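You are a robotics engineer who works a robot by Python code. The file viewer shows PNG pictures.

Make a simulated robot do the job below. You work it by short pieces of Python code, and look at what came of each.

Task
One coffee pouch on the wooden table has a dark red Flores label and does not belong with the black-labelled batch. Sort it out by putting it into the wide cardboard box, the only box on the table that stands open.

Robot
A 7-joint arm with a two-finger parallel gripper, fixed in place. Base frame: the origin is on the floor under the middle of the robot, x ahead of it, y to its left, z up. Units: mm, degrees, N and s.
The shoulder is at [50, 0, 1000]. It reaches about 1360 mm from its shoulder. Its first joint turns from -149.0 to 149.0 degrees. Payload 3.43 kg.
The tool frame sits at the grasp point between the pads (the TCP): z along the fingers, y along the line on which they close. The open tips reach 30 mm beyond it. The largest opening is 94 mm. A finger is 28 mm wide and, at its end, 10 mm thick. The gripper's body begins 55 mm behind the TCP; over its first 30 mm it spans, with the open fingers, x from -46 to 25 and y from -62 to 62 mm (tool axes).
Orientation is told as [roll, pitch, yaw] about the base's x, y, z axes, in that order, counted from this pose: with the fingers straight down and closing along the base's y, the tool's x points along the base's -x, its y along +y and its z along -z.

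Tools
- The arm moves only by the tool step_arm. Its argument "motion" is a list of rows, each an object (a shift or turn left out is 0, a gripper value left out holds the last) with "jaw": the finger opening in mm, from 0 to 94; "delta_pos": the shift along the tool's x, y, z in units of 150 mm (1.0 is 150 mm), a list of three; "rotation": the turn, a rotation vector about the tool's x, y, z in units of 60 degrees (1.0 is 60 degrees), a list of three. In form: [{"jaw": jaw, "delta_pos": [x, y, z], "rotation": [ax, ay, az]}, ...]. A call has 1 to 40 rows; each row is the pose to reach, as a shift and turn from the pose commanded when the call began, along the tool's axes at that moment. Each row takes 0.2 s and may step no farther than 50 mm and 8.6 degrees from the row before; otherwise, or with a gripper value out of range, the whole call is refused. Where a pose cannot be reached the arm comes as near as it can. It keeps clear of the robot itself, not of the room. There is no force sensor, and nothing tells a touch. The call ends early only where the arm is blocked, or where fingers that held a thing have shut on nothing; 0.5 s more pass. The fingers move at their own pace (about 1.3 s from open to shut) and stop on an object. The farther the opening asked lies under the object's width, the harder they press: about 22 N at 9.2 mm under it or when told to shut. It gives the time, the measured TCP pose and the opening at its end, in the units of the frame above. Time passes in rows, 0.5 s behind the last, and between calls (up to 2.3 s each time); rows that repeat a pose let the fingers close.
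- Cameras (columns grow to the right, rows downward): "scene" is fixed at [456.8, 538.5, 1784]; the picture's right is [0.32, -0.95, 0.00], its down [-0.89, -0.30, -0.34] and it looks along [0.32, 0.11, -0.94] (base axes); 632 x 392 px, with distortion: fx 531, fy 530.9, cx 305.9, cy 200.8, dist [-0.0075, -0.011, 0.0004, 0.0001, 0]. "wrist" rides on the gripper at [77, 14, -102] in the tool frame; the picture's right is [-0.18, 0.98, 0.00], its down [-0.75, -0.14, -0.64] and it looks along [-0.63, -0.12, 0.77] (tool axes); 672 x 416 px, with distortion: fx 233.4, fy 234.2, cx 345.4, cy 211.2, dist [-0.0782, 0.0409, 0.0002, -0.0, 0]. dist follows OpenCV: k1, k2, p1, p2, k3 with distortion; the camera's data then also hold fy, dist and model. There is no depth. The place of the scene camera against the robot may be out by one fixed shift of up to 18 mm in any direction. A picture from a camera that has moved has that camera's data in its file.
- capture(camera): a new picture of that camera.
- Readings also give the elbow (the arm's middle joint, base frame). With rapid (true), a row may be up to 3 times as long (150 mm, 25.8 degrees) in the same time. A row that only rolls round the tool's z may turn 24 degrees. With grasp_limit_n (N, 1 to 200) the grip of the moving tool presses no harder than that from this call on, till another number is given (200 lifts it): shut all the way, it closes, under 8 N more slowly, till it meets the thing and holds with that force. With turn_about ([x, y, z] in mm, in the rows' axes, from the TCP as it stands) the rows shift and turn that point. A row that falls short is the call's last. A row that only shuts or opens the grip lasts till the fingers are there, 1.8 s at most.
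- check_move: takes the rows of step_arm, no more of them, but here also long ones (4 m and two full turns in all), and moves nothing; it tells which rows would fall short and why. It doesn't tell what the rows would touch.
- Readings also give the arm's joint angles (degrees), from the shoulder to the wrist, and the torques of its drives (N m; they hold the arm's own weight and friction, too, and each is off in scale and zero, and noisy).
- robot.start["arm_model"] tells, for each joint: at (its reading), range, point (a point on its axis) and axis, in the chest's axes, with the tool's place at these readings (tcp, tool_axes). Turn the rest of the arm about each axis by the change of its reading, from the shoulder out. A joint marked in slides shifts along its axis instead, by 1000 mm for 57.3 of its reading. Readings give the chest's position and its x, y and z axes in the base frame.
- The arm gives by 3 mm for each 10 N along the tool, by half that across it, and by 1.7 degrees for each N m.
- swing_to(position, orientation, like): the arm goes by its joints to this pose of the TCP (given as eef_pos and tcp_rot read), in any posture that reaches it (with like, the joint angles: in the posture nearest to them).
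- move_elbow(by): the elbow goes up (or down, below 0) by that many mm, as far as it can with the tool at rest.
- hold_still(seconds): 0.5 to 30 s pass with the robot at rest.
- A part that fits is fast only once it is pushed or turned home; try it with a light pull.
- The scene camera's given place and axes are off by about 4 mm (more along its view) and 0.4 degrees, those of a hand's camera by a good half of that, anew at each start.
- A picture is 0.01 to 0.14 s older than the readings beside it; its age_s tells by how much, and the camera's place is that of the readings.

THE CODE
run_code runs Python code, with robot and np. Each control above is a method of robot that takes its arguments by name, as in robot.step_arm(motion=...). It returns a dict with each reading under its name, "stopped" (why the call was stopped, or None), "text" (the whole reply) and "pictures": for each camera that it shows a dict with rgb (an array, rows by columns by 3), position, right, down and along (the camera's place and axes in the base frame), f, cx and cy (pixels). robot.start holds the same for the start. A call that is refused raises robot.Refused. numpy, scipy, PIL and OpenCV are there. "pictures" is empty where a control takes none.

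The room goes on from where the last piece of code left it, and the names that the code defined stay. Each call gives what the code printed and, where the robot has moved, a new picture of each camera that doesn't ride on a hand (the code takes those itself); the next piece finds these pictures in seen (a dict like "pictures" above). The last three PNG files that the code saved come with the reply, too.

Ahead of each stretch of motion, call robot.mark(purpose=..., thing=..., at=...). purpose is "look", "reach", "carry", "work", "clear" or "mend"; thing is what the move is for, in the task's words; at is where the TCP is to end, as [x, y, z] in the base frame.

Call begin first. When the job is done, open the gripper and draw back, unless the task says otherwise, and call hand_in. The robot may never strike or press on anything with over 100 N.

Request:
begin()

```text
The code runs in /workdir/runs/start0.
t: 0.0
eef_pos: [761.3, 226.7, 1052.3]
tcp_rot: [0.1, 0.0, 0.1]
grip_width: 93.9
joint angles: [-17.7, 108.7, 8.2, 8.2, -0.1, -108.6, 17.6]
joint torques: [2.2, 19.52, 16.51, 10.67, -0.38, -0.28, -0.13]
elbow: [670.7, 197.7, 1220.8]
chest position: [-1.3, -0.9, 1000.4]
chest axes: [[1.0, 0.0004, 0.0], [-0.0004, 1.0, 0.0], [0.0, 0.0, 1.0]]
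at 0 s; pictures: scene
```

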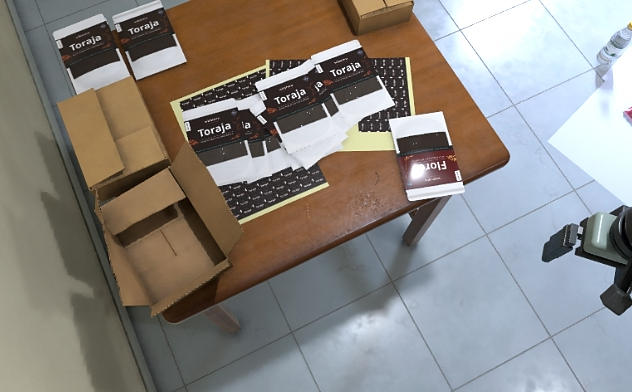

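```python
from PIL import Image
import cv2
s=robot.start
for k,v in s.items():
    if k!='pictures': print(k,v)
for k,p in s['pictures'].items():
    print(k,{a:b for a,b in p.items() if a!='rgb'})
sc=s['pictures']['scene']
Image.fromarray(sc['rgb']).resize((1896,1176),Image.LANCZOS).save('scene0.png')
w=robot.capture(camera='wrist')
print(w['text'])
wp=w['pictures']['wrist']
print({a:b for a,b in wp.items() if a!='rgb'})
Image.fromarray(wp['rgb']).resize((1344,832),Image.LANCZOS).save('wrist0.png')
```

```text
stopped None
text t: 0.0
eef_pos: [761.3, 226.7, 1052.3]
tcp_rot: [0.1, 0.0, 0.1]
grip_width: 93.9
joint angles: [-17.7, 108.7, 8.2, 8.2, -0.1, -108.6, 17.6]
joint torques: [2.2, 19.52, 16.51, 10.67, -0.38, -0.28, -0.13]
elbow: [670.7, 197.7, 1220.8]
chest position: [-1.3, -0.9, 1000.4]
chest axes: [[1.0, 0.0004, 0.0], [-0.0004, 1.0, 0.0], [0.0, 0.0, 1.0]]
t 0.0
eef_pos [761.3, 226.7, 1052.3]
tcp_rot [0.1, 0.0, 0.1]
grip_width 93.9
joint angles [-17.7, 108.7, 8.2, 8.2, -0.1, -108.6, 17.6]
joint torques [2.2, 19.52, 16.51, 10.67, -0.38, -0.28, -0.13]
elbow [670.7, 197.7, 1220.8]
chest position [-1.3, -0.9, 1000.4]
chest axes [[1.0, 0.0004, 0.0], [-0.0004, 1.0, 0.0], [0.0, 0.0, 1.0]]
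arm_model {'at': [-17.68, 108.68, 8.23, 8.24, -0.05, -108.61, 17.59], 'range': [[-147.0, 147.0], [38.0, 138.0], [0.0, 19.0], [0.0, 19.0], [-164.0, 164.0], [-115.0, 115.0], [-172.0, 172.0]], 'point': [[50.0, 0.0, -130.0], [50.0, 0.0, 0.0], [522.7, 150.7, 167.7], [670.5, 197.8, 220.2], [670.5, 197.8, 220.2], [760.7, 226.6, 252.2], [760.8, 226.5, 187.2]], 'axis': [[0.0, 0.0, -1.0], [0.3037, -0.9528, 0.0], [0.9026, 0.2877, 0.3203], [0.9026, 0.2877, 0.3203], [0.9026, 0.2877, 0.3203], [0.3034, -0.9529, 0.0009], [0.0015, -0.0005, -1.0]], 'slides': [False, False, True, True, False, False, False], 'tcp': [761.0, 226.5, 52.2], 'tool_axes': [[-1.0, -0.0013, -0.0015], [-0.0013, 1.0, -0.0005], [0.0015, -0.0005, -1.0]]}
scene {'position': array([ 456.8,  538.5, 1784. ]), 'right': array([ 0.3221, -0.9467,  0.    ]), 'down': array([-0.8907, -0.3031, -0.3387]), 'along': array([ 0.3207,  0.1091, -0.9409]), 'f': 531.0, 'cx': 305.9, 'cy': 200.8, 'fy': 530.9, 'dist': array([-0.0075, -0.011 ,  0.0004,  0.0001,  0.    ]), 'model': 'radial', 'age_s': 0.072}
wrist {'position': array([ 684.2,  241.4, 1154.1]), 'right': array([ 0.1817,  0.9833, -0.001 ]), 'down': array([ 0.7528, -0.1385,  0.6435]), 'along': array([ 0.6327, -0.1177, -0.7654]), 'f': 233.4, 'cx': 345.4, 'cy': 211.2, 'fy': 234.2, 'dist': array([-0.0782,  0.0409,  0.0002, -0.    ,  0.    ]), 'model': 'radial', 'age_s': 0.039}
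taken
{'position': array([ 684.2,  241.4, 1154.1]), 'right': array([ 0.1817,  0.9833, -0.001 ]), 'down': array([ 0.7528, -0.1385,  0.6435]), 'along': array([ 0.6327, -0.1177, -0.7654]), 'f': 233.4, 'cx': 345.4, 'cy': 211.2, 'fy': 234.2, 'dist': array([-0.0782,  0.0409,  0.0002, -0.    ,  0.    ]), 'model': 'radial', 'age_s': 0.039}
at 0 s; pictures: scene0.png, wrist0.png
```

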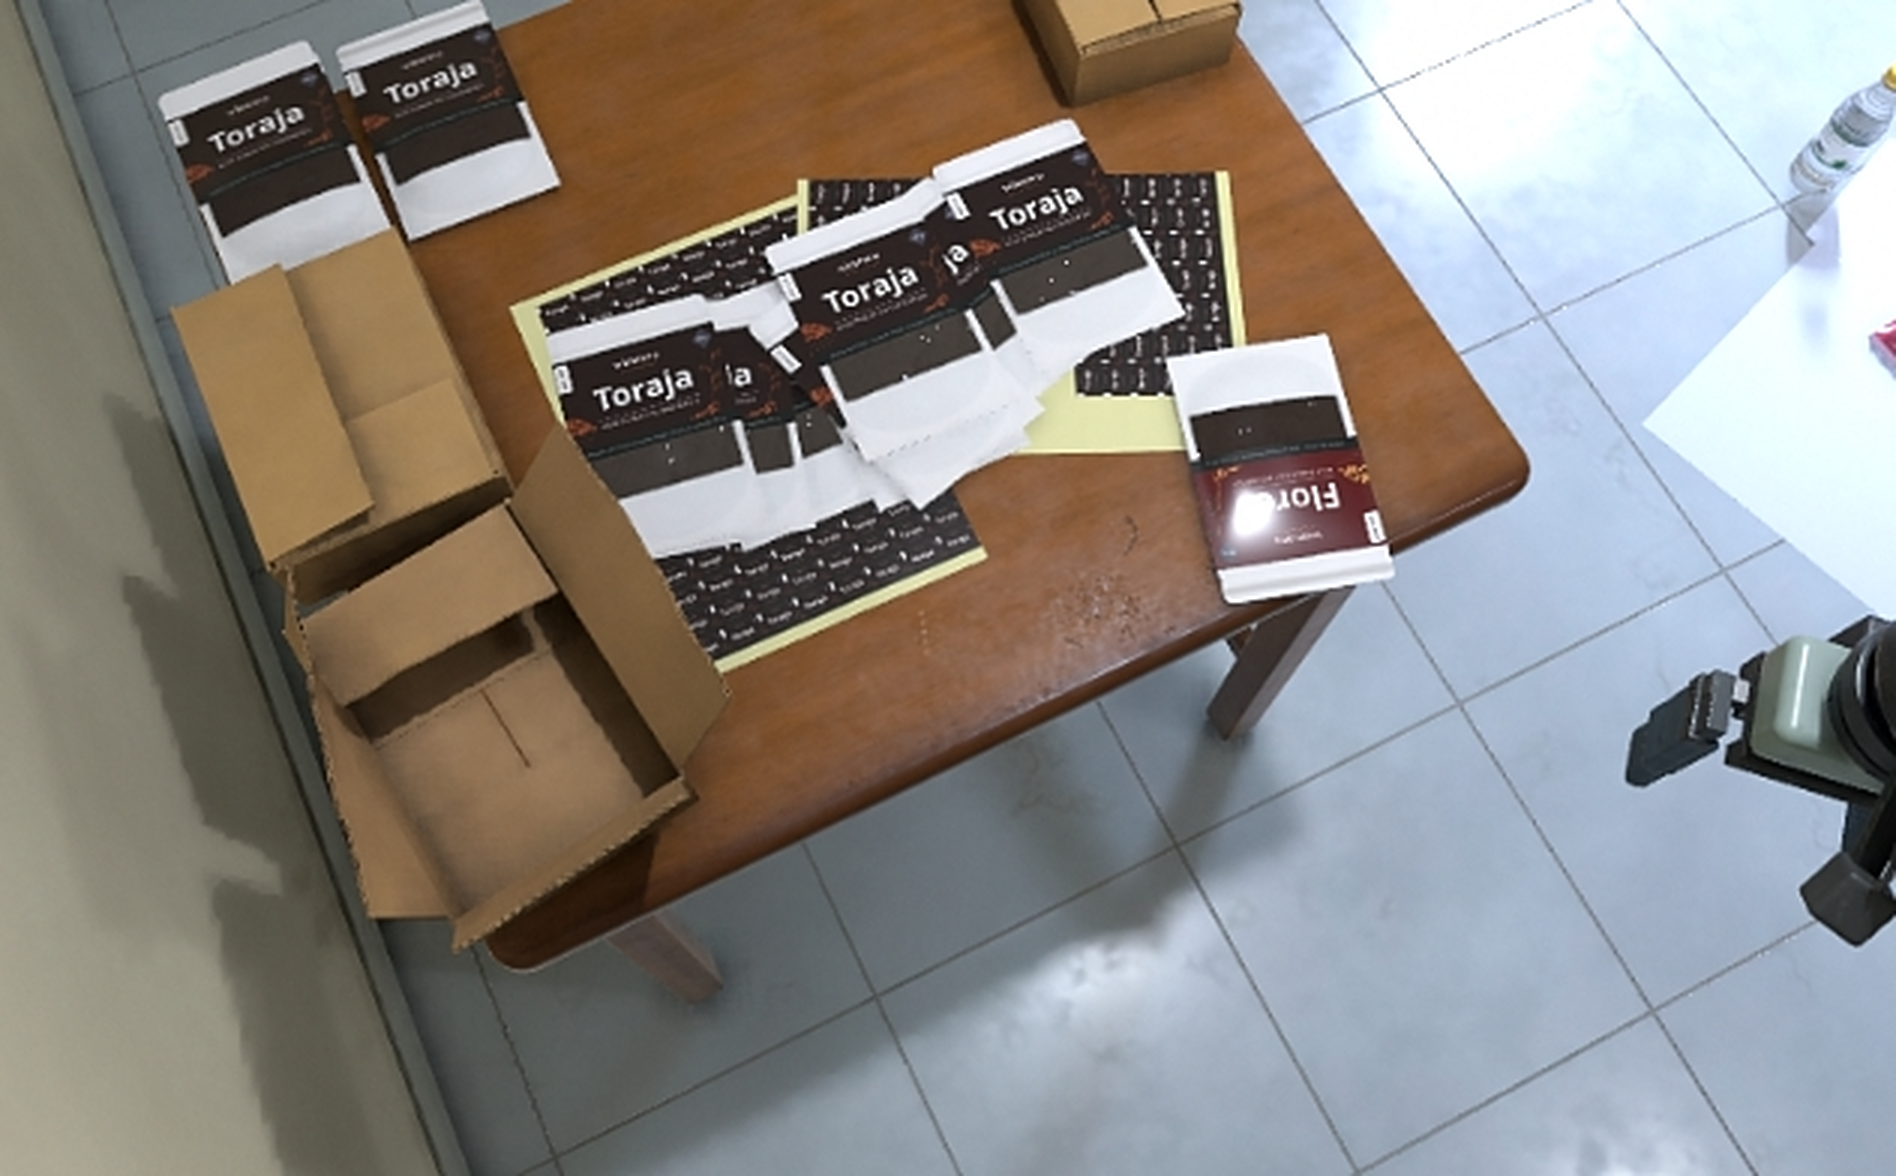

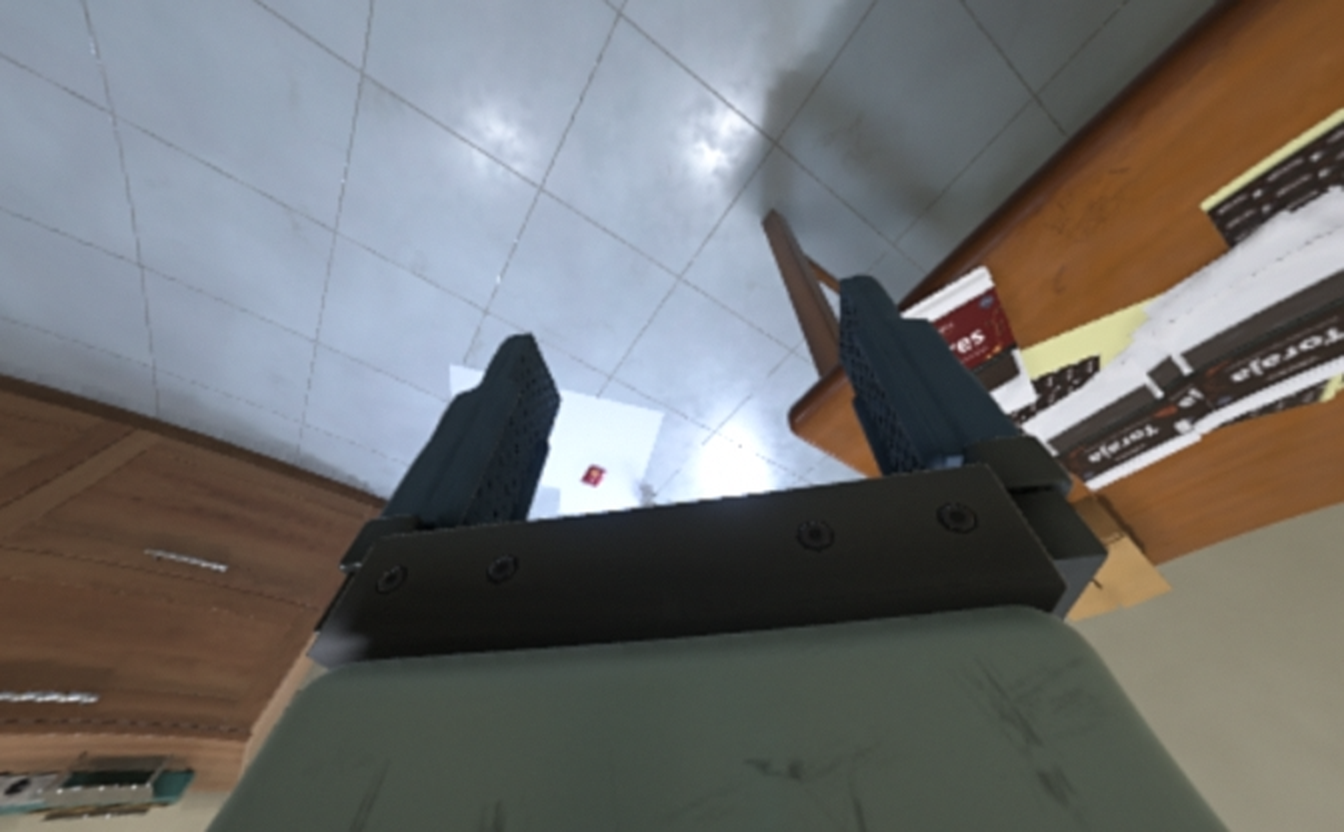

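```python
def ray(p,u,v):
    K=np.array([[p['f'],0,p['cx']],[0,p['fy'],p['cy']],[0,0,1]])
    x,y=cv2.undistortPointsIter(np.array([[[u,v]]],float),K,np.array(p['dist'],float),None,None,(3,100,1e-9))[0,0]
    d=x*np.array(p['right'])+y*np.array(p['down'])+np.array(p['along'])
    return np.array(p['position'],float),d/np.linalg.norm(d)
def onz(p,u,v,z):
    o,d=ray(p,u,v); return o+d*(z-o[2])/d[2]
def tri(*obs):
    A=np.zeros((3,3));b=np.zeros(3);rs=[]
    for p,u,v in obs:
        o,d=ray(p,u,v);M=np.eye(3)-np.outer(d,d);A+=M;b+=M@o;rs.append((o,M))
    X=np.linalg.solve(A,b)
    return X.round(1),[round(float(np.linalg.norm(M@(X-o))),1) for o,M in rs]
def proj(p,X):
    X=np.atleast_2d(np.array(X,float))-p['position']
    C=np.stack([X@p['right'],X@p['down'],X@p['along']],1)
    K=np.array([[p['f'],0,p['cx']],[0,p['fy'],p['cy']],[0,0,1]])
    return cv2.projectPoints(C,np.zeros(3),np.zeros(3),K,np.array(p['dist'],float))[0][:,0]
def crop(p,x0,y0,x1,y1,k,name,grid=10,gain=1.0):
    im=Image.fromarray(np.clip(p['rgb'][y0:y1,x0:x1]*float(gain),0,255).astype(np.uint8)).resize(((x1-x0)*k,(y1-y0)*k),Image.BICUBIC)
    a=np.array(im)
    for x in range((x0//grid+1)*grid,x1,grid):
        X=int((x-x0+.5)*k); cv2.line(a,(X,0),(X,8),(0,255,0),1); cv2.putText(a,str(x),(X-12,20),0,0.4,(0,255,0),1)
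        for y in range((y0//grid+1)*grid,y1,grid):
            cv2.circle(a,(X,int((y-y0+.5)*k)),1,(0,255,0),-1)
    for y in range((y0//grid+1)*grid,y1,grid):
        Y=int((y-y0+.5)*k); cv2.line(a,(0,Y),(8,Y),(0,255,0),1); cv2.putText(a,str(y),(10,Y+4),0,0.4,(0,255,0),1)
    Image.fromarray(a).save(name)
crop(sc,370,95,520,225,8,'c1.png')
crop(wp,385,85,625,245,6,'c2.png')
crop(sc,75,125,260,335,6,'c3.png',gain=1.4)
def f3(u,v): return ((u+.5)/3-.5,(v+.5)/3-.5)
def f2(u,v): return ((u+.5)/2-.5,(v+.5)/2-.5)
print(tri((sc,*f3(1226,603)),(wp,*f2(986,266))))
print(tri((sc,*f3(987,558)),(wp,*f2(1201,206))))
print(tri((sc,*f3(1075,119)),(wp,*f2(1091,491))))
print(tri((sc,*f3(1228,740)),(wp,*f2(773,209))))
```

```text
(array([869.6, 459.4, 776. ]), [2.2, 2.2])
(array([854.7, 622.9, 763.6]), [3.3, 3.3])
(array([1215.7,  671. ,  763.1]), [0.9, 0.9])
(array([996.1, 362.7,  89.9]), [3.2, 3.2])
at 0 s; pictures: c1.png, c2.png, c3.png
```

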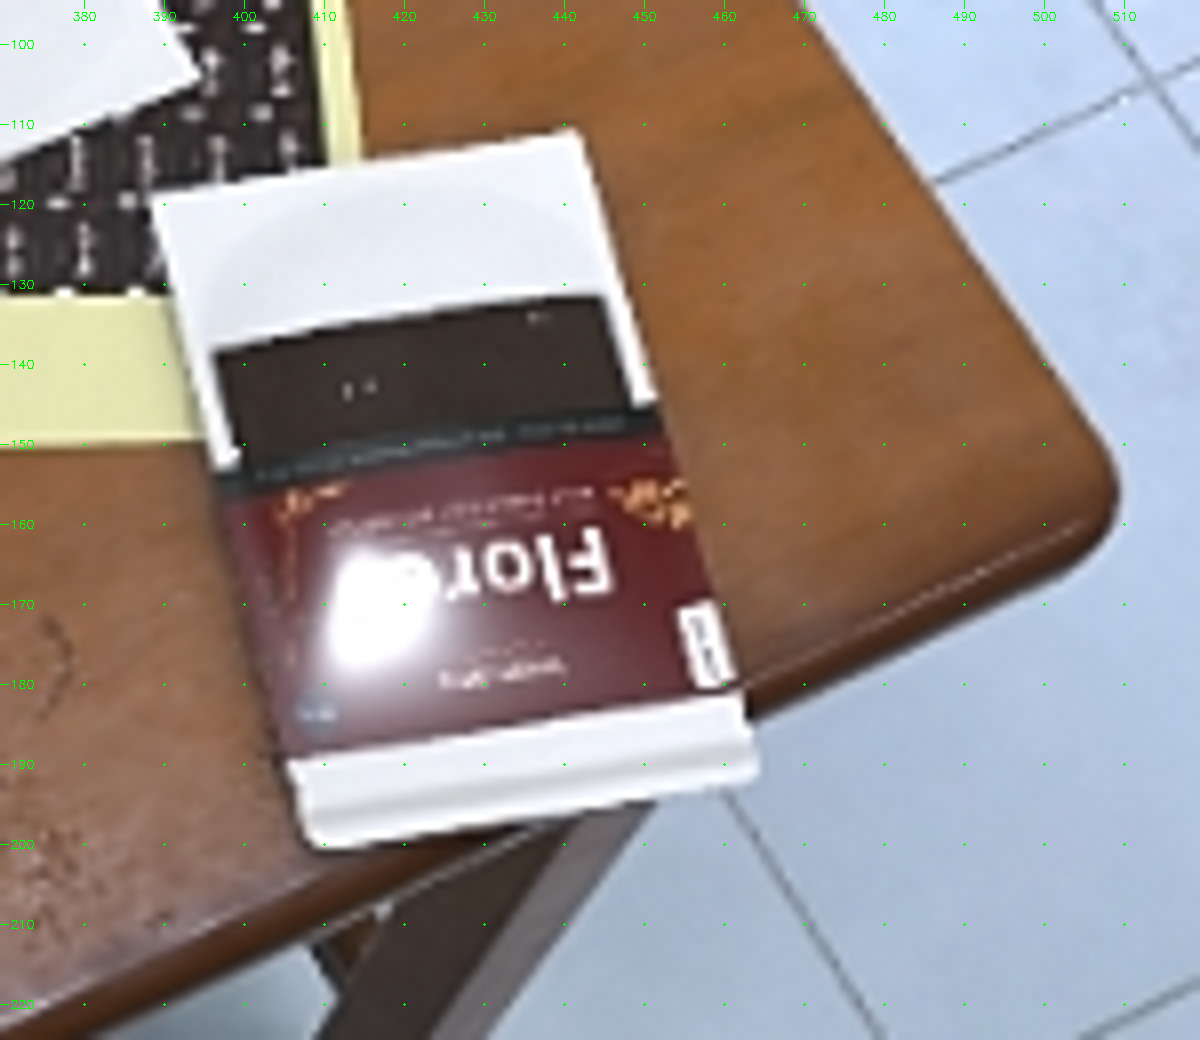

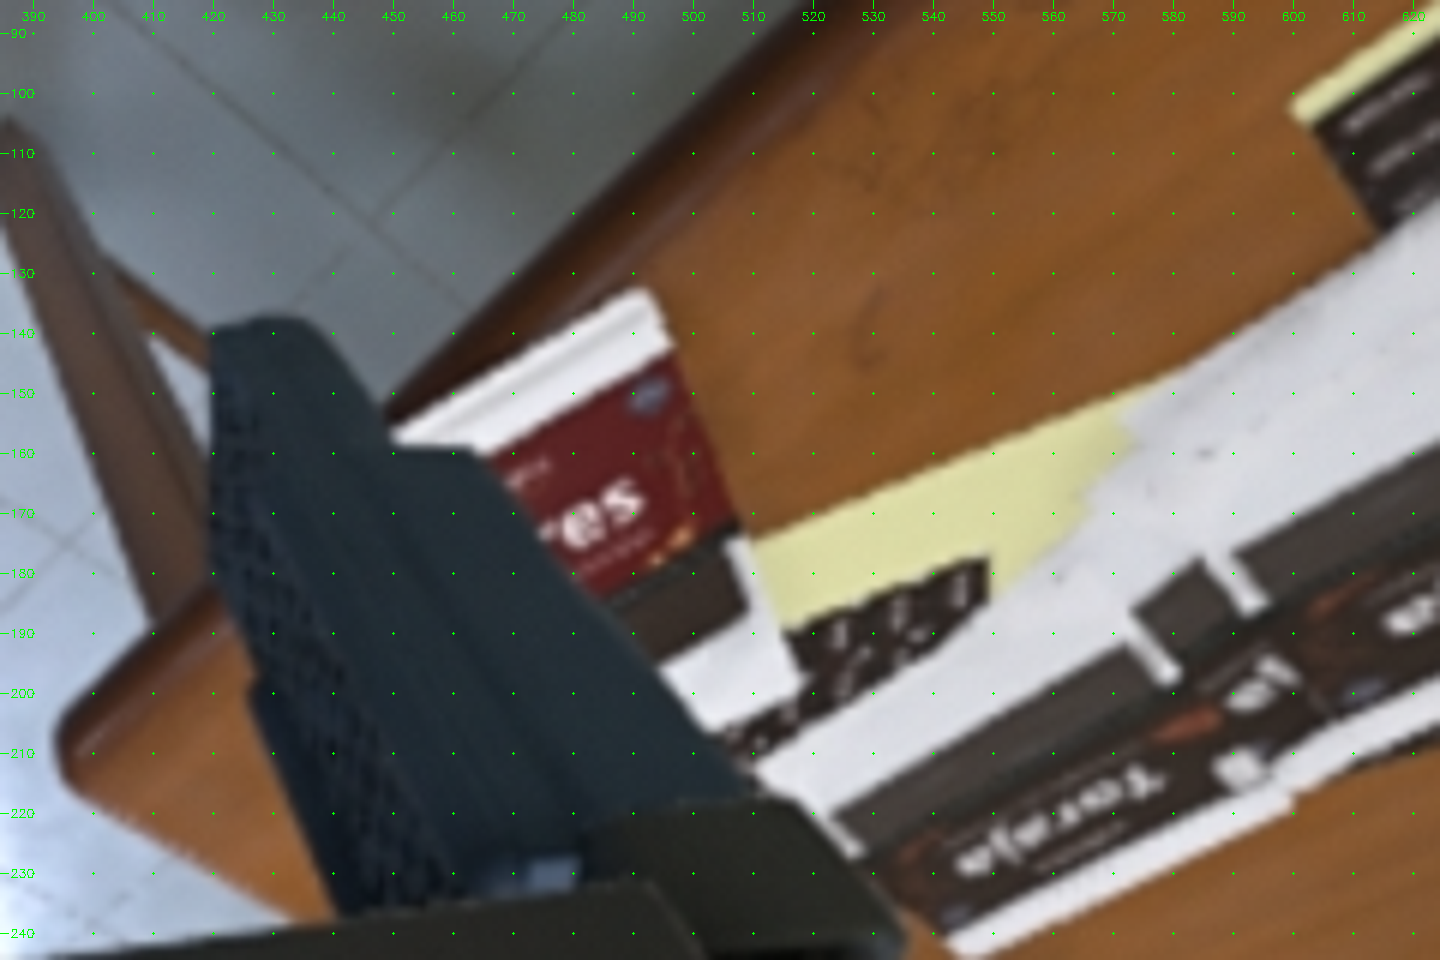

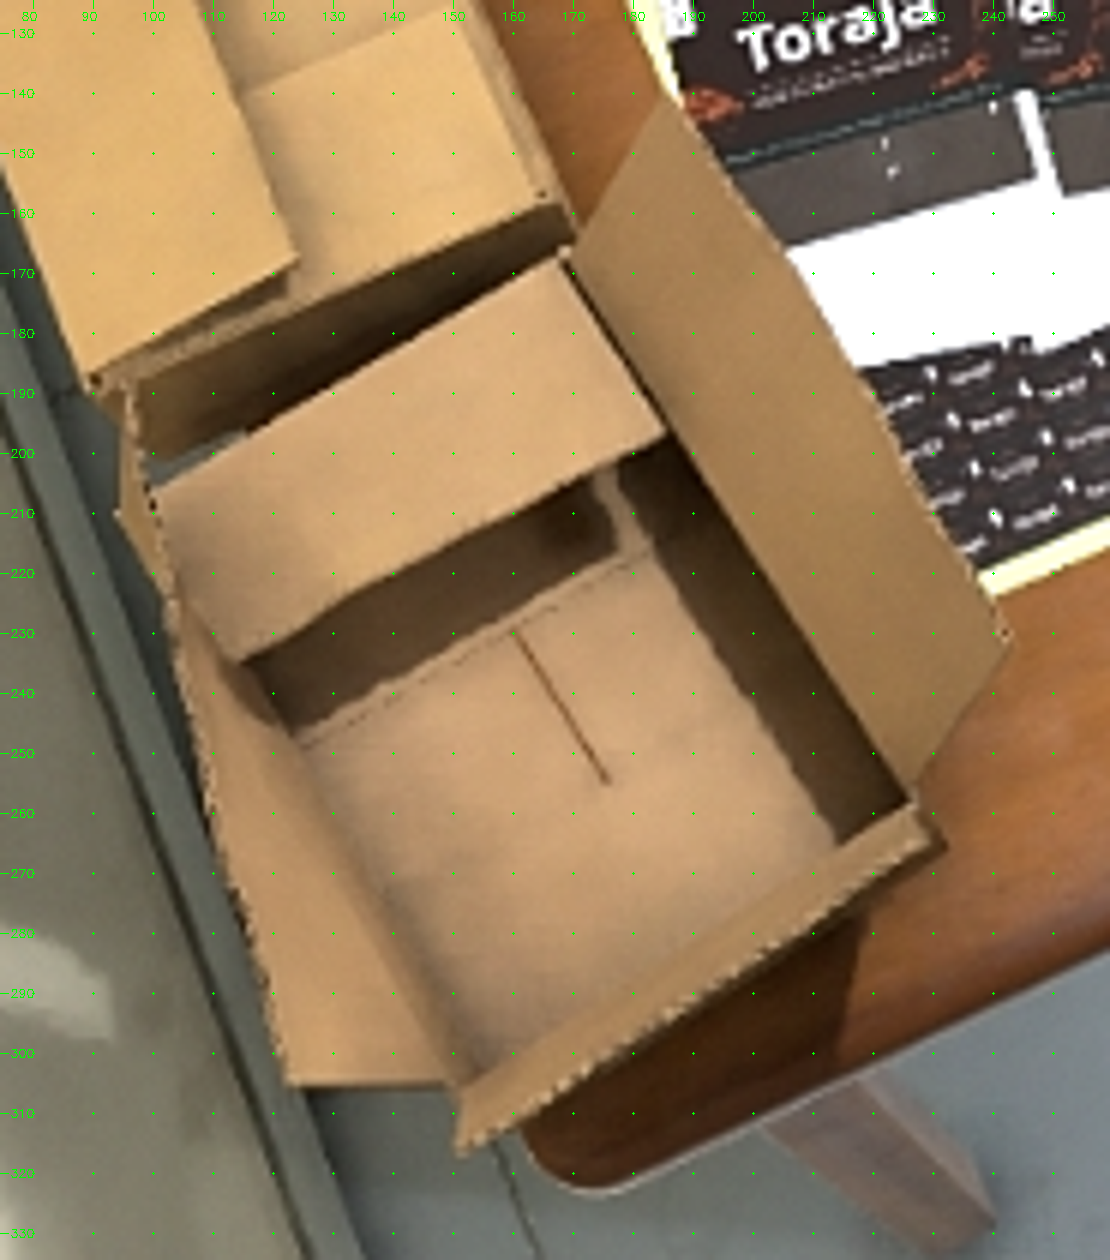

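```python
np.set_printoptions(suppress=True,precision=3)
for n,a,b in [('near-left',(408,201.2),(492,132)),('label corner',(405.3,189.3),(497,142.5)),('band',(396,153.3),(508.5,173.5)),('far-left',(388.3,119),(519,199)),('blue',(409,183.7),(492.5,150.5)),('sheet',(328.6,185.6),(599,102))]:
    print(n,tri((sc,*a),(wp,*b)))
for z in (750,765):
    print('z',z)
    for n,a in [('NL',(408,201.2)),('NR',(464.8,191.5)),('FL',(388.3,119)),('FR',(441.5,110.5)),('edge1',(370,224)),('edge2',(463.5,184.5)),('edge3',(500,167.5)),('edge4',(259,283)),('edge5',(185,320)),('hl1',(370,220)),('hl2',(470,176.5)),('hl3',(503,160.5)),('side',(470,95)),('side',(505,145))]:
        print(n,onz(sc,*a,z).round(1))
for z in (750,830,850,870,890):
    print('box z',z,[onz(sc,*a,z).round(0)[:2] for a in [(168.5,166.5),(226,258),(150,305.5),(100,207)]])
print('floor',[onz(sc,*a,755).round(0)[:2] for a in [(160,229.5),(175.5,255),(177,203),(214,265),(156,302),(124,247)]])
```

```text
near-left (array([869.4, 459.5, 773.1]), [2.2, 2.2])
label corner (array([891. , 471.7, 774.4]), [1.2, 1.2])
band (array([963.9, 511.1, 770.7]), [0.6, 0.6])
far-left (array([1034. ,  548.9,  772.5]), [0.9, 0.9])
blue (array([905.9, 467.6, 773.4]), [1.3, 1.3])
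sheet (array([855.1, 623.4, 760.9]), [2.6, 2.6])
z 750
NL [876.5 458.1 750. ]
NR [935.5 351.5 750. ]
FL [1047.9  548.8  750. ]
FR [1106.2  443.4  750. ]
edge1 [803.7 518.6 750. ]
edge2 [949.9 357.6 750. ]
edge3 [1012.9  293.   750. ]
edge4 [617.4 690.3 750. ]
edge5 [504.8 799.5 750. ]
hl1 [811.9 521.  750. ]
hl2 [972.1 348.8 750. ]
hl3 [1031.   290.3  750. ]
side [1165.   392.5  750. ]
side [1068.4  293.6  750. ]
z 765
NL [870.4 459.2 765. ]
NR [928.5 354.2 765. ]
FL [1039.3  548.7  765. ]
FR [1096.8  444.8  765. ]
edge1 [798.7 518.8 765. ]
edge2 [942.8 360.3 765. ]
edge3 [1004.8  296.6  765. ]
edge4 [615.1 688.1 765. ]
edge5 [504.1 795.7 765. ]
hl1 [806.8 521.2 765. ]
hl2 [964.6 351.5 765. ]
hl3 [1022.6  293.9  765. ]
side [1154.8  394.6  765. ]
side [1059.5  297.1  765. ]
box z 750 [array([789., 959.]), array([643., 770.]), array([508., 875.]), array([ 660., 1056.])]
box z 830 [array([763., 927.]), array([629., 752.]), array([504., 849.]), array([ 644., 1016.])]
box z 850 [array([757., 918.]), array([625., 748.]), array([503., 842.]), array([ 640., 1006.])]
box z 870 [array([750., 910.]), array([622., 743.]), array([502., 836.]), array([636., 996.])]
box z 890 [array([744., 902.]), array([618., 739.]), array([501., 829.]), array([632., 986.])]
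floor [array([654., 917.]), array([616., 866.]), array([718., 907.]), array([622., 786.]), array([518., 865.]), array([597., 970.])]
at 0 s; pictures: none, as the robot has not moved
```

```python
from scipy.spatial.transform import Rotation as Rot, Slerp, RotationSpline
from scipy.interpolate import CubicSpline, PchipInterpolator
R0=np.diag([-1.,1,-1])
def Rrpy(r,p,y): return Rot.from_euler('xyz',[r,p,y],degrees=True).as_matrix()@R0
def rpy(R): return Rot.from_matrix(R@R0.T).as_euler('xyz',degrees=True)
cmd={'p':np.array(s['eef_pos'],float),'R':Rrpy(*s['tcp_rot']),'jaw':94.}
def timed(fn,vmax=40,wmax=7.5,ramp=3):
    # fn(u)->(p,R,jaw), u in 0..1 ; gives eased list of poses
    us=np.linspace(0,1,401);P=[fn(u) for u in us]
    d=[max(np.linalg.norm(b[0]-a[0])/vmax,np.degrees(Rot.from_matrix(a[1].T@b[1]).magnitude())/wmax,1e-9) for a,b in zip(P,P[1:])]
    S=np.r_[0,np.cumsum(d)]
    n=1
    while True:
        wv=np.array([min(1,(i+1)/ramp,(n-i)/ramp) for i in range(n)])
        if wv.sum()>=S[-1]: break
        n+=1
    ss=np.cumsum(wv)/wv.sum()*S[-1]
    return [fn(float(np.interp(x,S,us))) for x in ss]
def line(p,R=None,jaw=None,frm=None,**k):
    p0,Ra,j0=frm if frm else (cmd['p'].copy(),cmd['R'].copy(),cmd['jaw'])
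    R=Ra if R is None else R; jaw=j0 if jaw is None else jaw;p=np.array(p,float)
    sl=Slerp([0,1],Rot.from_matrix([Ra,R]))
    return timed(lambda u:(p0+(p-p0)*u,sl(min(u,1)).as_matrix(),jaw),**k)
def rows(poses):
    return [{'jaw':float(j),'delta_pos':(cmd['R'].T@(p-cmd['p'])/150).tolist(),'rotation':(Rot.from_matrix(cmd['R'].T@R).as_rotvec(degrees=True)/60).tolist()} for p,R,j in poses]
def go(poses,**k):
    r=robot.step_arm(motion=rows(poses),**k)
    cmd['p'],cmd['R'],cmd['jaw']=poses[-1][0].copy(),poses[-1][1].copy(),poses[-1][2]
    print(len(poses),'rows;',r['text']);print('cmd',cmd['p'].round(1),rpy(cmd['R']).round(1),'stopped',r['stopped'])
    return r
W=[wp]
def wcap(name='w.png'):
    p=robot.capture(camera='wrist')['pictures']['wrist'];W.append(p)
    Image.fromarray(p['rgb']).resize((1344,832),Image.LANCZOS).save(name);return p
robot.mark(purpose='reach',thing='Flores coffee pouch',at=[925,415,940])
r=go(line([925,415,940],Rrpy(0,0,28)))
print(r['pictures'].keys())
w1=wcap()
```

```text
9 rows; t: 2.3
eef_pos: [923.6, 415.8, 939.3]
tcp_rot: [-0.1, 0.0, 27.8]
grip_width: 93.9
joint angles: [-25.4, 98.2, 13.7, 13.7, -0.1, -98.2, -2.5]
joint torques: [1.98, 25.09, 8.94, 6.06, -0.52, -0.34, -0.15]
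elbow: [836.1, 371.9, 1124.4]
joints allow a turn about the tool's z of: [170.0, -170.0]
chest position: [-1.3, -0.9, 1000.4]
chest axes: [[1.0, 0.0, 0.0], [0.0, 1.0, 0.0], [0.0, 0.0, 1.0]]
cmd [925. 415. 940.] [ 0.  0. 28.] stopped None
dict_keys([])
at 2 s; pictures: scene, w.png
```

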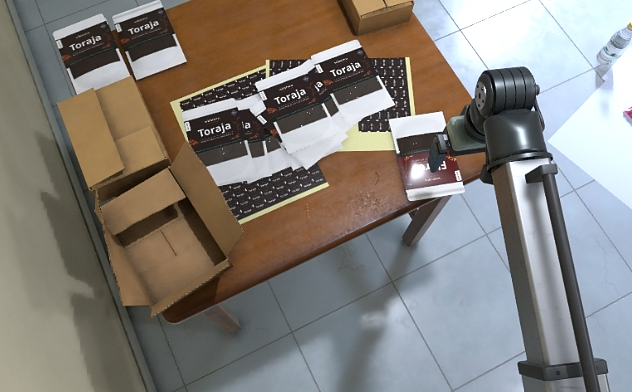

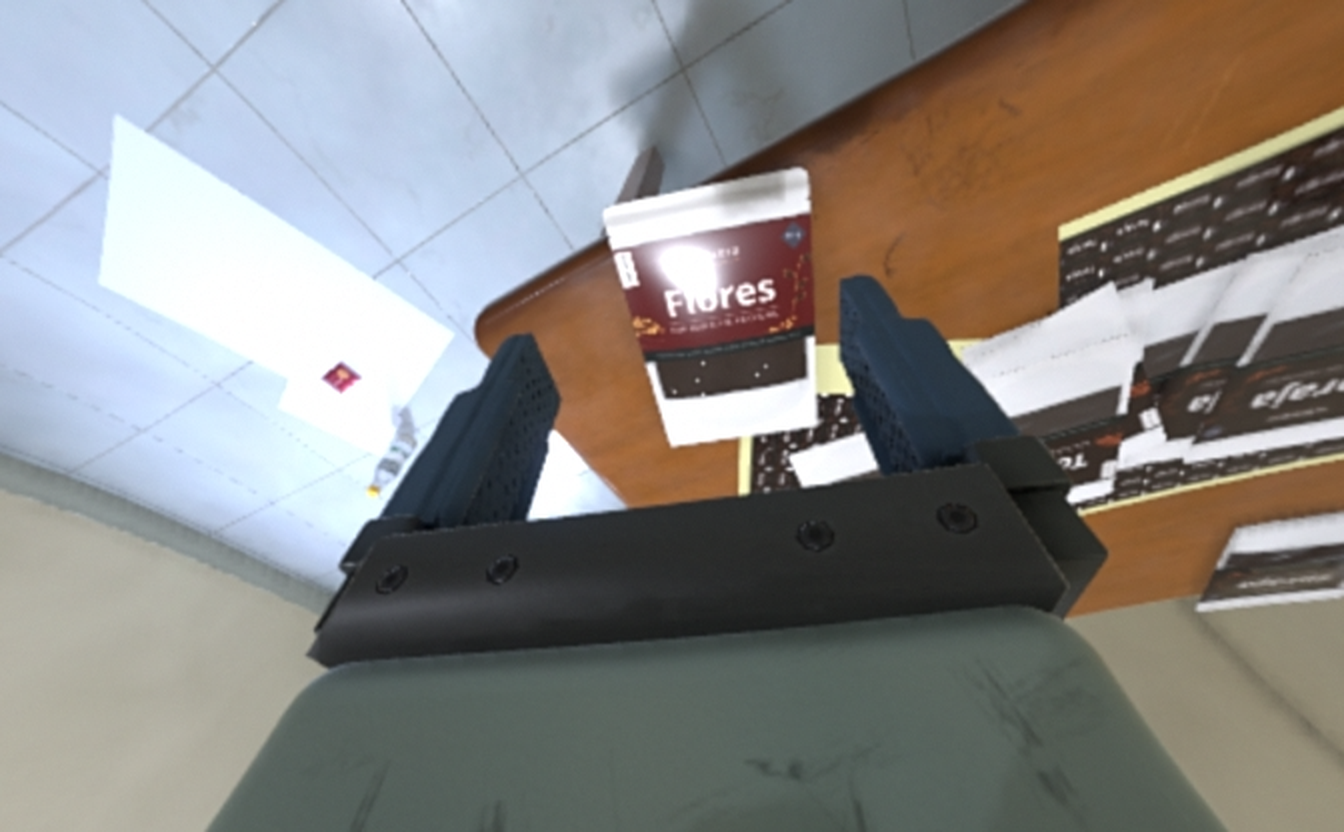

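```python
crop(w1,285,70,455,255,7,'c1.png')
crop(w1,430,20,672,200,6,'c2.png')
crop(sc,290,45,480,225,7,'c3.png')
print({a:b for a,b in w1.items() if a!='rgb'})
```

```text
{'position': array([ 849.1,  390.6, 1041.6]), 'right': array([-0.296,  0.955, -0.002]), 'down': array([0.731, 0.228, 0.643]), 'along': array([ 0.615,  0.189, -0.766]), 'f': 233.4, 'cx': 345.4, 'cy': 211.2, 'fy': 234.2, 'dist': array([-0.078,  0.041,  0.   , -0.   ,  0.   ]), 'model': 'radial', 'age_s': 0.041}
at 2 s; pictures: c1.png, c2.png, c3.png
```

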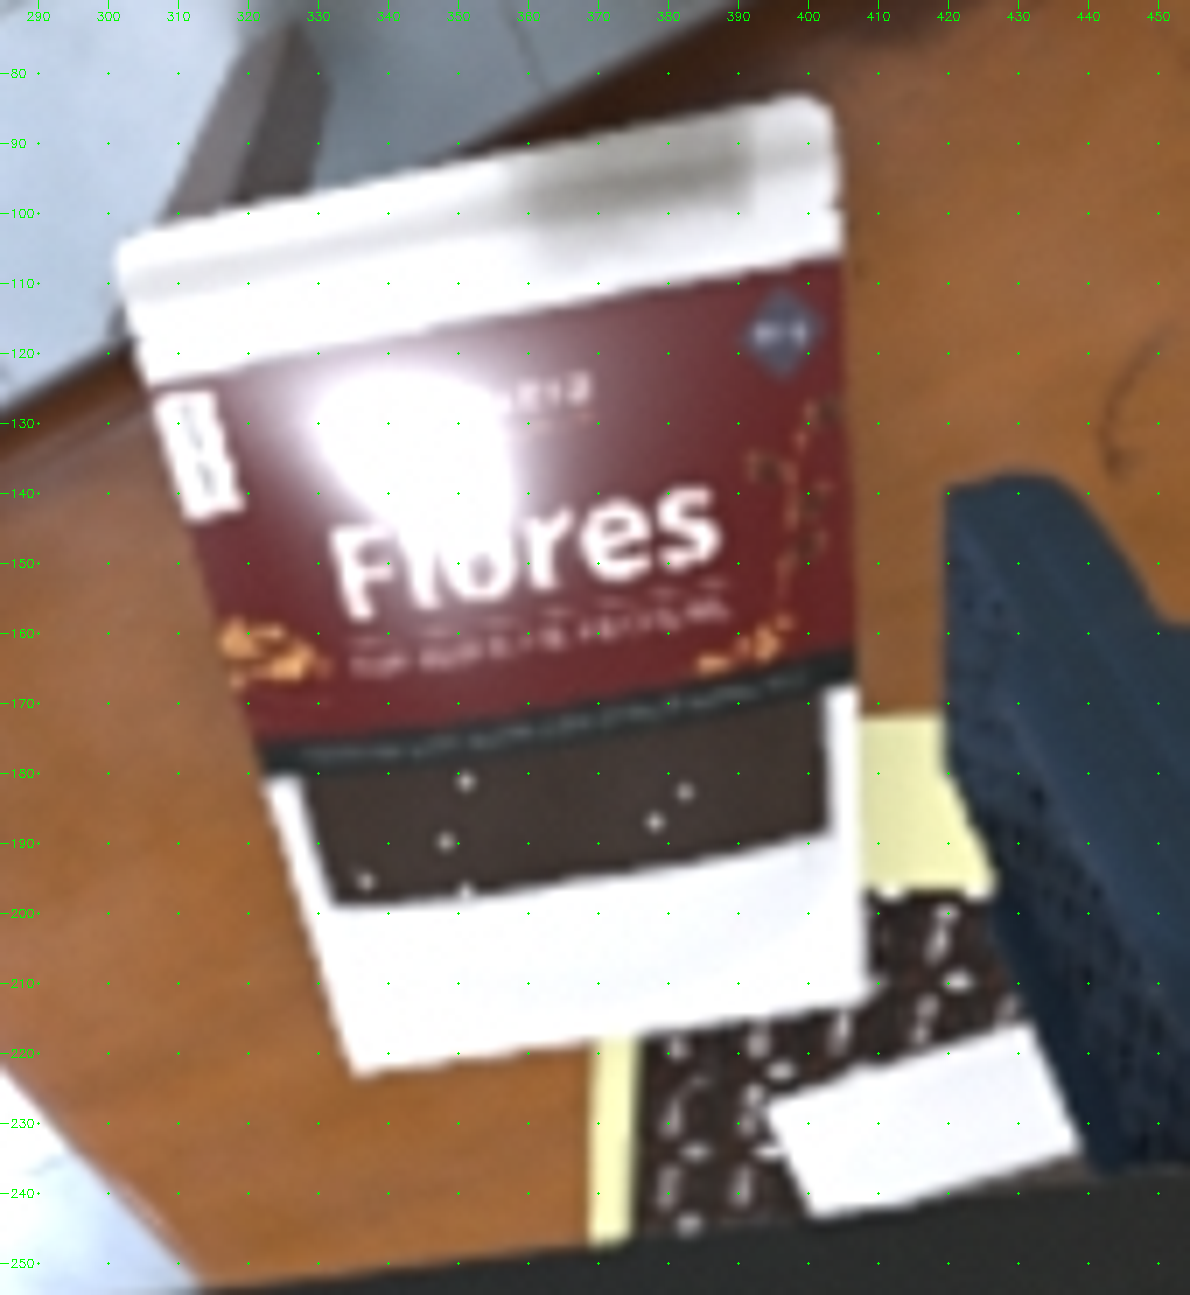

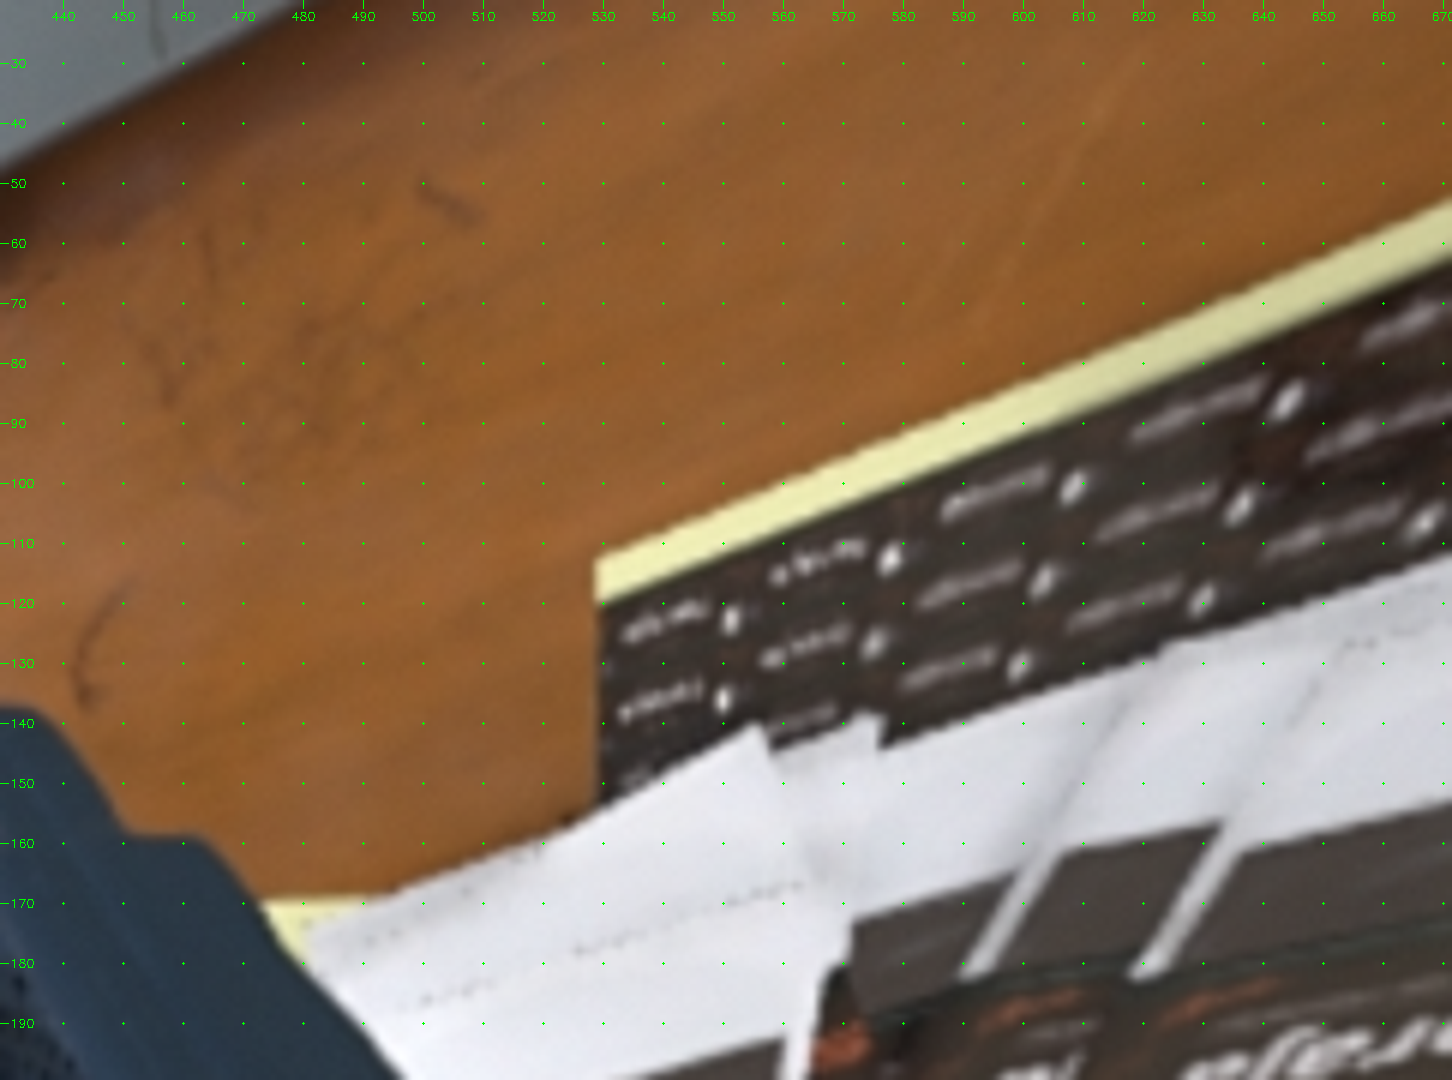

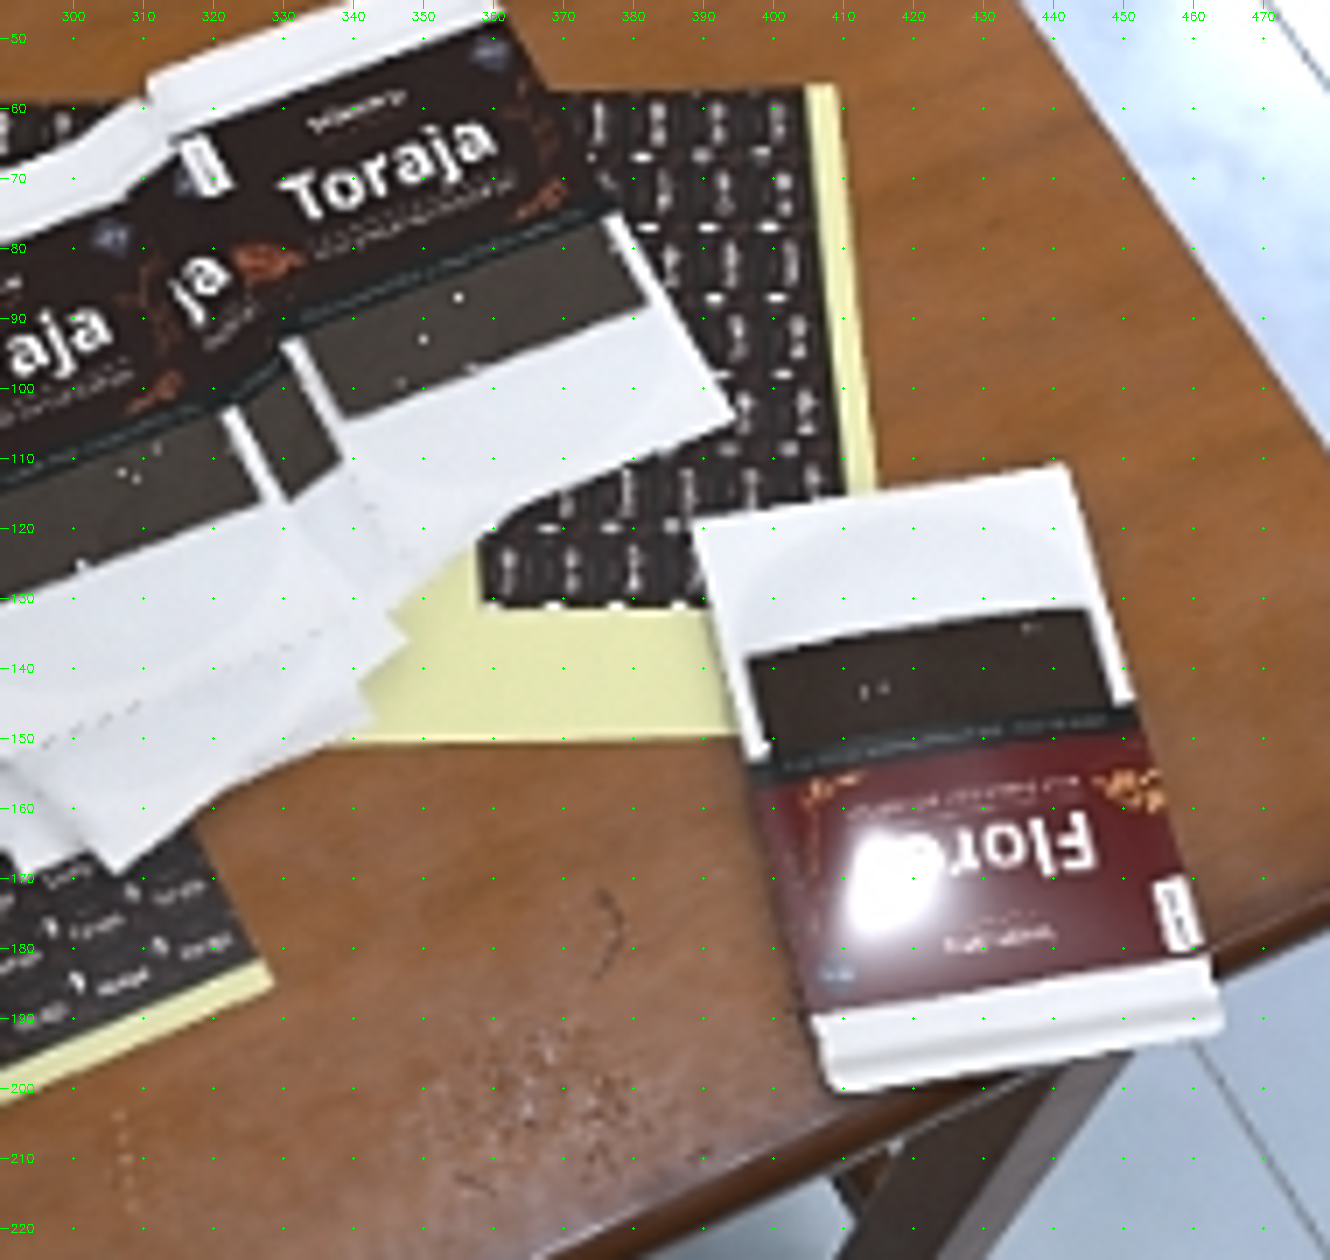

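```python
from scipy.optimize import least_squares
# views: 's' scene, ints: index in W
OBS={
'NL':{'s':(408,201.2),0:(492,132),1:(403.3,82.3)},
'NR':{'s':(464.8,191.5),1:(300.3,104)},
'labL':{'s':(405.3,189.3),0:(497,142.5),1:(404.8,106)},
'bandL':{'s':(396.3,153.3),0:(508.5,173.5),1:(407,167.5)},
'bandR':{'s':(451.5,144.7),1:(322.3,181)},
'FL':{'s':(388.3,119),0:(519,199),1:(408.5,212.3)},
'FR':{'s':(441.7,110.5),1:(335,223.3)},
'blue':{'s':(409,183.7),0:(492.5,150.5),1:(396.3,117)},
'winL':{'s':(396,138.5),0:(509.5,186.5),1:(403.3,188.7)},
'winR':{'s':(445,131.3),1:(332,199.3)},
'dot1':{'s':(413,143.3),1:(382.4,182.7)},
'dot2':{'s':(415.8,142.7),1:(378.1,186.9)},
'sheet':{'s':(328.7,185.4),0:(599,102),1:(528.4,112.8)},
'sheetb':{'s':(326.6,181.6),0:(602,105.5),1:(528.8,120.2)},
'sd1':{'s':(312.4,179.7),1:(551.3,122.7)},
'sd2':{'s':(300.9,184.7),1:(577.8,112.5)},
'sd3':{'s':(308.4,171.8),1:(550,136)},
'tor':{'s':(394.7,103.8),1:(393.8,227.5)},
'lab2':{'s':(358,131.4),0:(549.5,177)},
'ld1':{'s':(386.3,130.9),1:(412,197)},
'ld2':{'s':(377.3,131),1:(424.3,197)},
'ld3':{'s':(376.8,119.8),1:(421.2,209.7)},
'ld4':{'s':(394,108.6),1:(396,222.6)},
}
def adj(p,x,wrist):
    q=dict(p);B=np.stack([p['right'],p['down'],p['along']],1)
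    t,rv=(x[6:9],x[9:12]) if wrist else (x[0:3],x[3:6])
    B2=B@Rot.from_rotvec(rv,degrees=True).as_matrix()
    q['position']=p['position']+B@t;q['right'],q['down'],q['along']=B2.T
    return q
def view(k,x): return adj(sc,x,False) if k=='s' else adj(W[k],x,True)
def BA(OBS,flat=()):
    names=list(OBS);z=np.zeros(12)
    X0=np.array([tri(*[(view(k,z),*uv) for k,uv in OBS[n].items()])[0] for n in names])
    keys={k for n in names for k in OBS[n]}
    def res(x):
        V={k:view(k,x) for k in keys};P=x[13:].reshape(-1,3);r=[]
        for n,X in zip(names,P):
            for k,uv in OBS[n].items(): r+=list((proj(V[k],X)[0]-uv)/0.5)
            if n in flat: r.append((X[2]-x[12])/0.4)
        return np.r_[r,x[0:3]/9,x[3:6]/0.3,x[6:9]/1.7,x[9:12]/0.2]
    o=least_squares(res,np.r_[z,760,X0.ravel()])
    sd=np.sqrt(np.diag(np.linalg.inv(o.jac.T@o.jac)))
    print('cam',o.x[:12].round(2),'table',o.x[12].round(1),sd[12].round(1),'rms',np.sqrt(np.mean(o.fun**2)))
    P=dict(zip(names,o.x[13:].reshape(-1,3)))
    for n,e in zip(names,sd[13:].reshape(-1,3)): print(n,P[n].round(1),e.round(1))
    return o.x[:12],P
FLAT=['sheet','sheetb','sd1','sd2','sd3','lab2','ld1','ld2','ld3']
cx_,P=BA(OBS,FLAT)
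```

```text
cam [ -3.86 -10.48   2.3    0.08  -0.15   0.06   0.96   1.1    0.98  -0.29
  -0.22   0.08] table 748.7 3.1 rms 0.40765949464783957
NL [884.2 468.4 755.9] [1.6 1.4 3.2]
NR [937.7 364.3 765.9] [3.6 1.9 9.3]
labL [906.5 480.9 757.3] [1.7 1.4 3.3]
bandL [980.8 520.5 755.6] [2.2 1.6 3.5]
bandR [1040.9  413.3  750.8] [4.7 1.7 7.2]
FL [1052.7  559.1  757.8] [2.7 1.9 3.7]
FR [1114.   453.2  754.3] [4.3 1.8 5.1]
blue [921.6 476.7 756.4] [1.8 1.4 3.3]
winL [1014.1  530.6  756.6] [2.4 1.7 3.6]
winR [1064.4  434.8  757.2] [4.2 1.7 5.8]
dot1 [1008.6  493.4  766.6] [2.7 1.7 4.3]
dot2 [1011.9  488.1  772.5] [2.8 1.7 4.3]
sheet [867.8 634.4 748.6] [1.4 1.6 3.1]
sheetb [874.8 641.7 748.6] [1.4 1.6 3.1]
sd1 [868.9 671.4 748.7] [1.4 1.8 3.1]
sd2 [850.1 691.2 748.7] [1.3 1.9 3.1]
sd3 [883.  684.9 748.6] [1.4 1.9 3.1]
tor [1100.3  556.1  747.4] [3.3 2.  4.2]
lab2 [1009.1  613.3  748.7] [2.1 1.8 3.1]
ld1 [1029.3  555.1  748.6] [2.2 1.7 3.1]
ld2 [1023.2  573.7  748.6] [2.2 1.7 3.1]
ld3 [1048.4  582.1  748.6] [2.3 1.8 3.1]
ld4 [1087.5  554.3  748.3] [3.2 2.  4.2]
at 2 s; pictures: none, as the robot has not moved
```

```python
robot.mark(purpose='reach',thing='Flores coffee pouch',at=[1000,461,794])
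r=go(line([1000,461,820],Rrpy(0,0,28),jaw=30,vmax=35))
w2=wcap()
crop(w2,220,0,470,200,6,'c1.png')
crop(w2,430,0,672,220,6,'c2.png')
```

```text
7 rows; t: 4.2
eef_pos: [999.7, 460.3, 819.3]
tcp_rot: [-0.1, 0.1, 27.8]
grip_width: 29.5
joint angles: [-25.9, 91.1, 15.9, 15.9, -0.2, -91.1, -2.0]
joint torques: [2.34, 27.28, 2.5, 1.71, -0.38, -0.23, -0.15]
elbow: [910.2, 415.1, 1017.5]
joints allow a turn about the tool's z of: [170.0, -170.0]
chest position: [-1.3, -0.9, 1000.4]
chest axes: [[1.0, 0.0, 0.0], [0.0, 1.0, 0.0], [0.0, 0.0, 1.0]]
cmd [1000.  461.  820.] [ 0.  0. 28.] stopped None
at 4 s; pictures: scene, w.png, c1.png, c2.png
```

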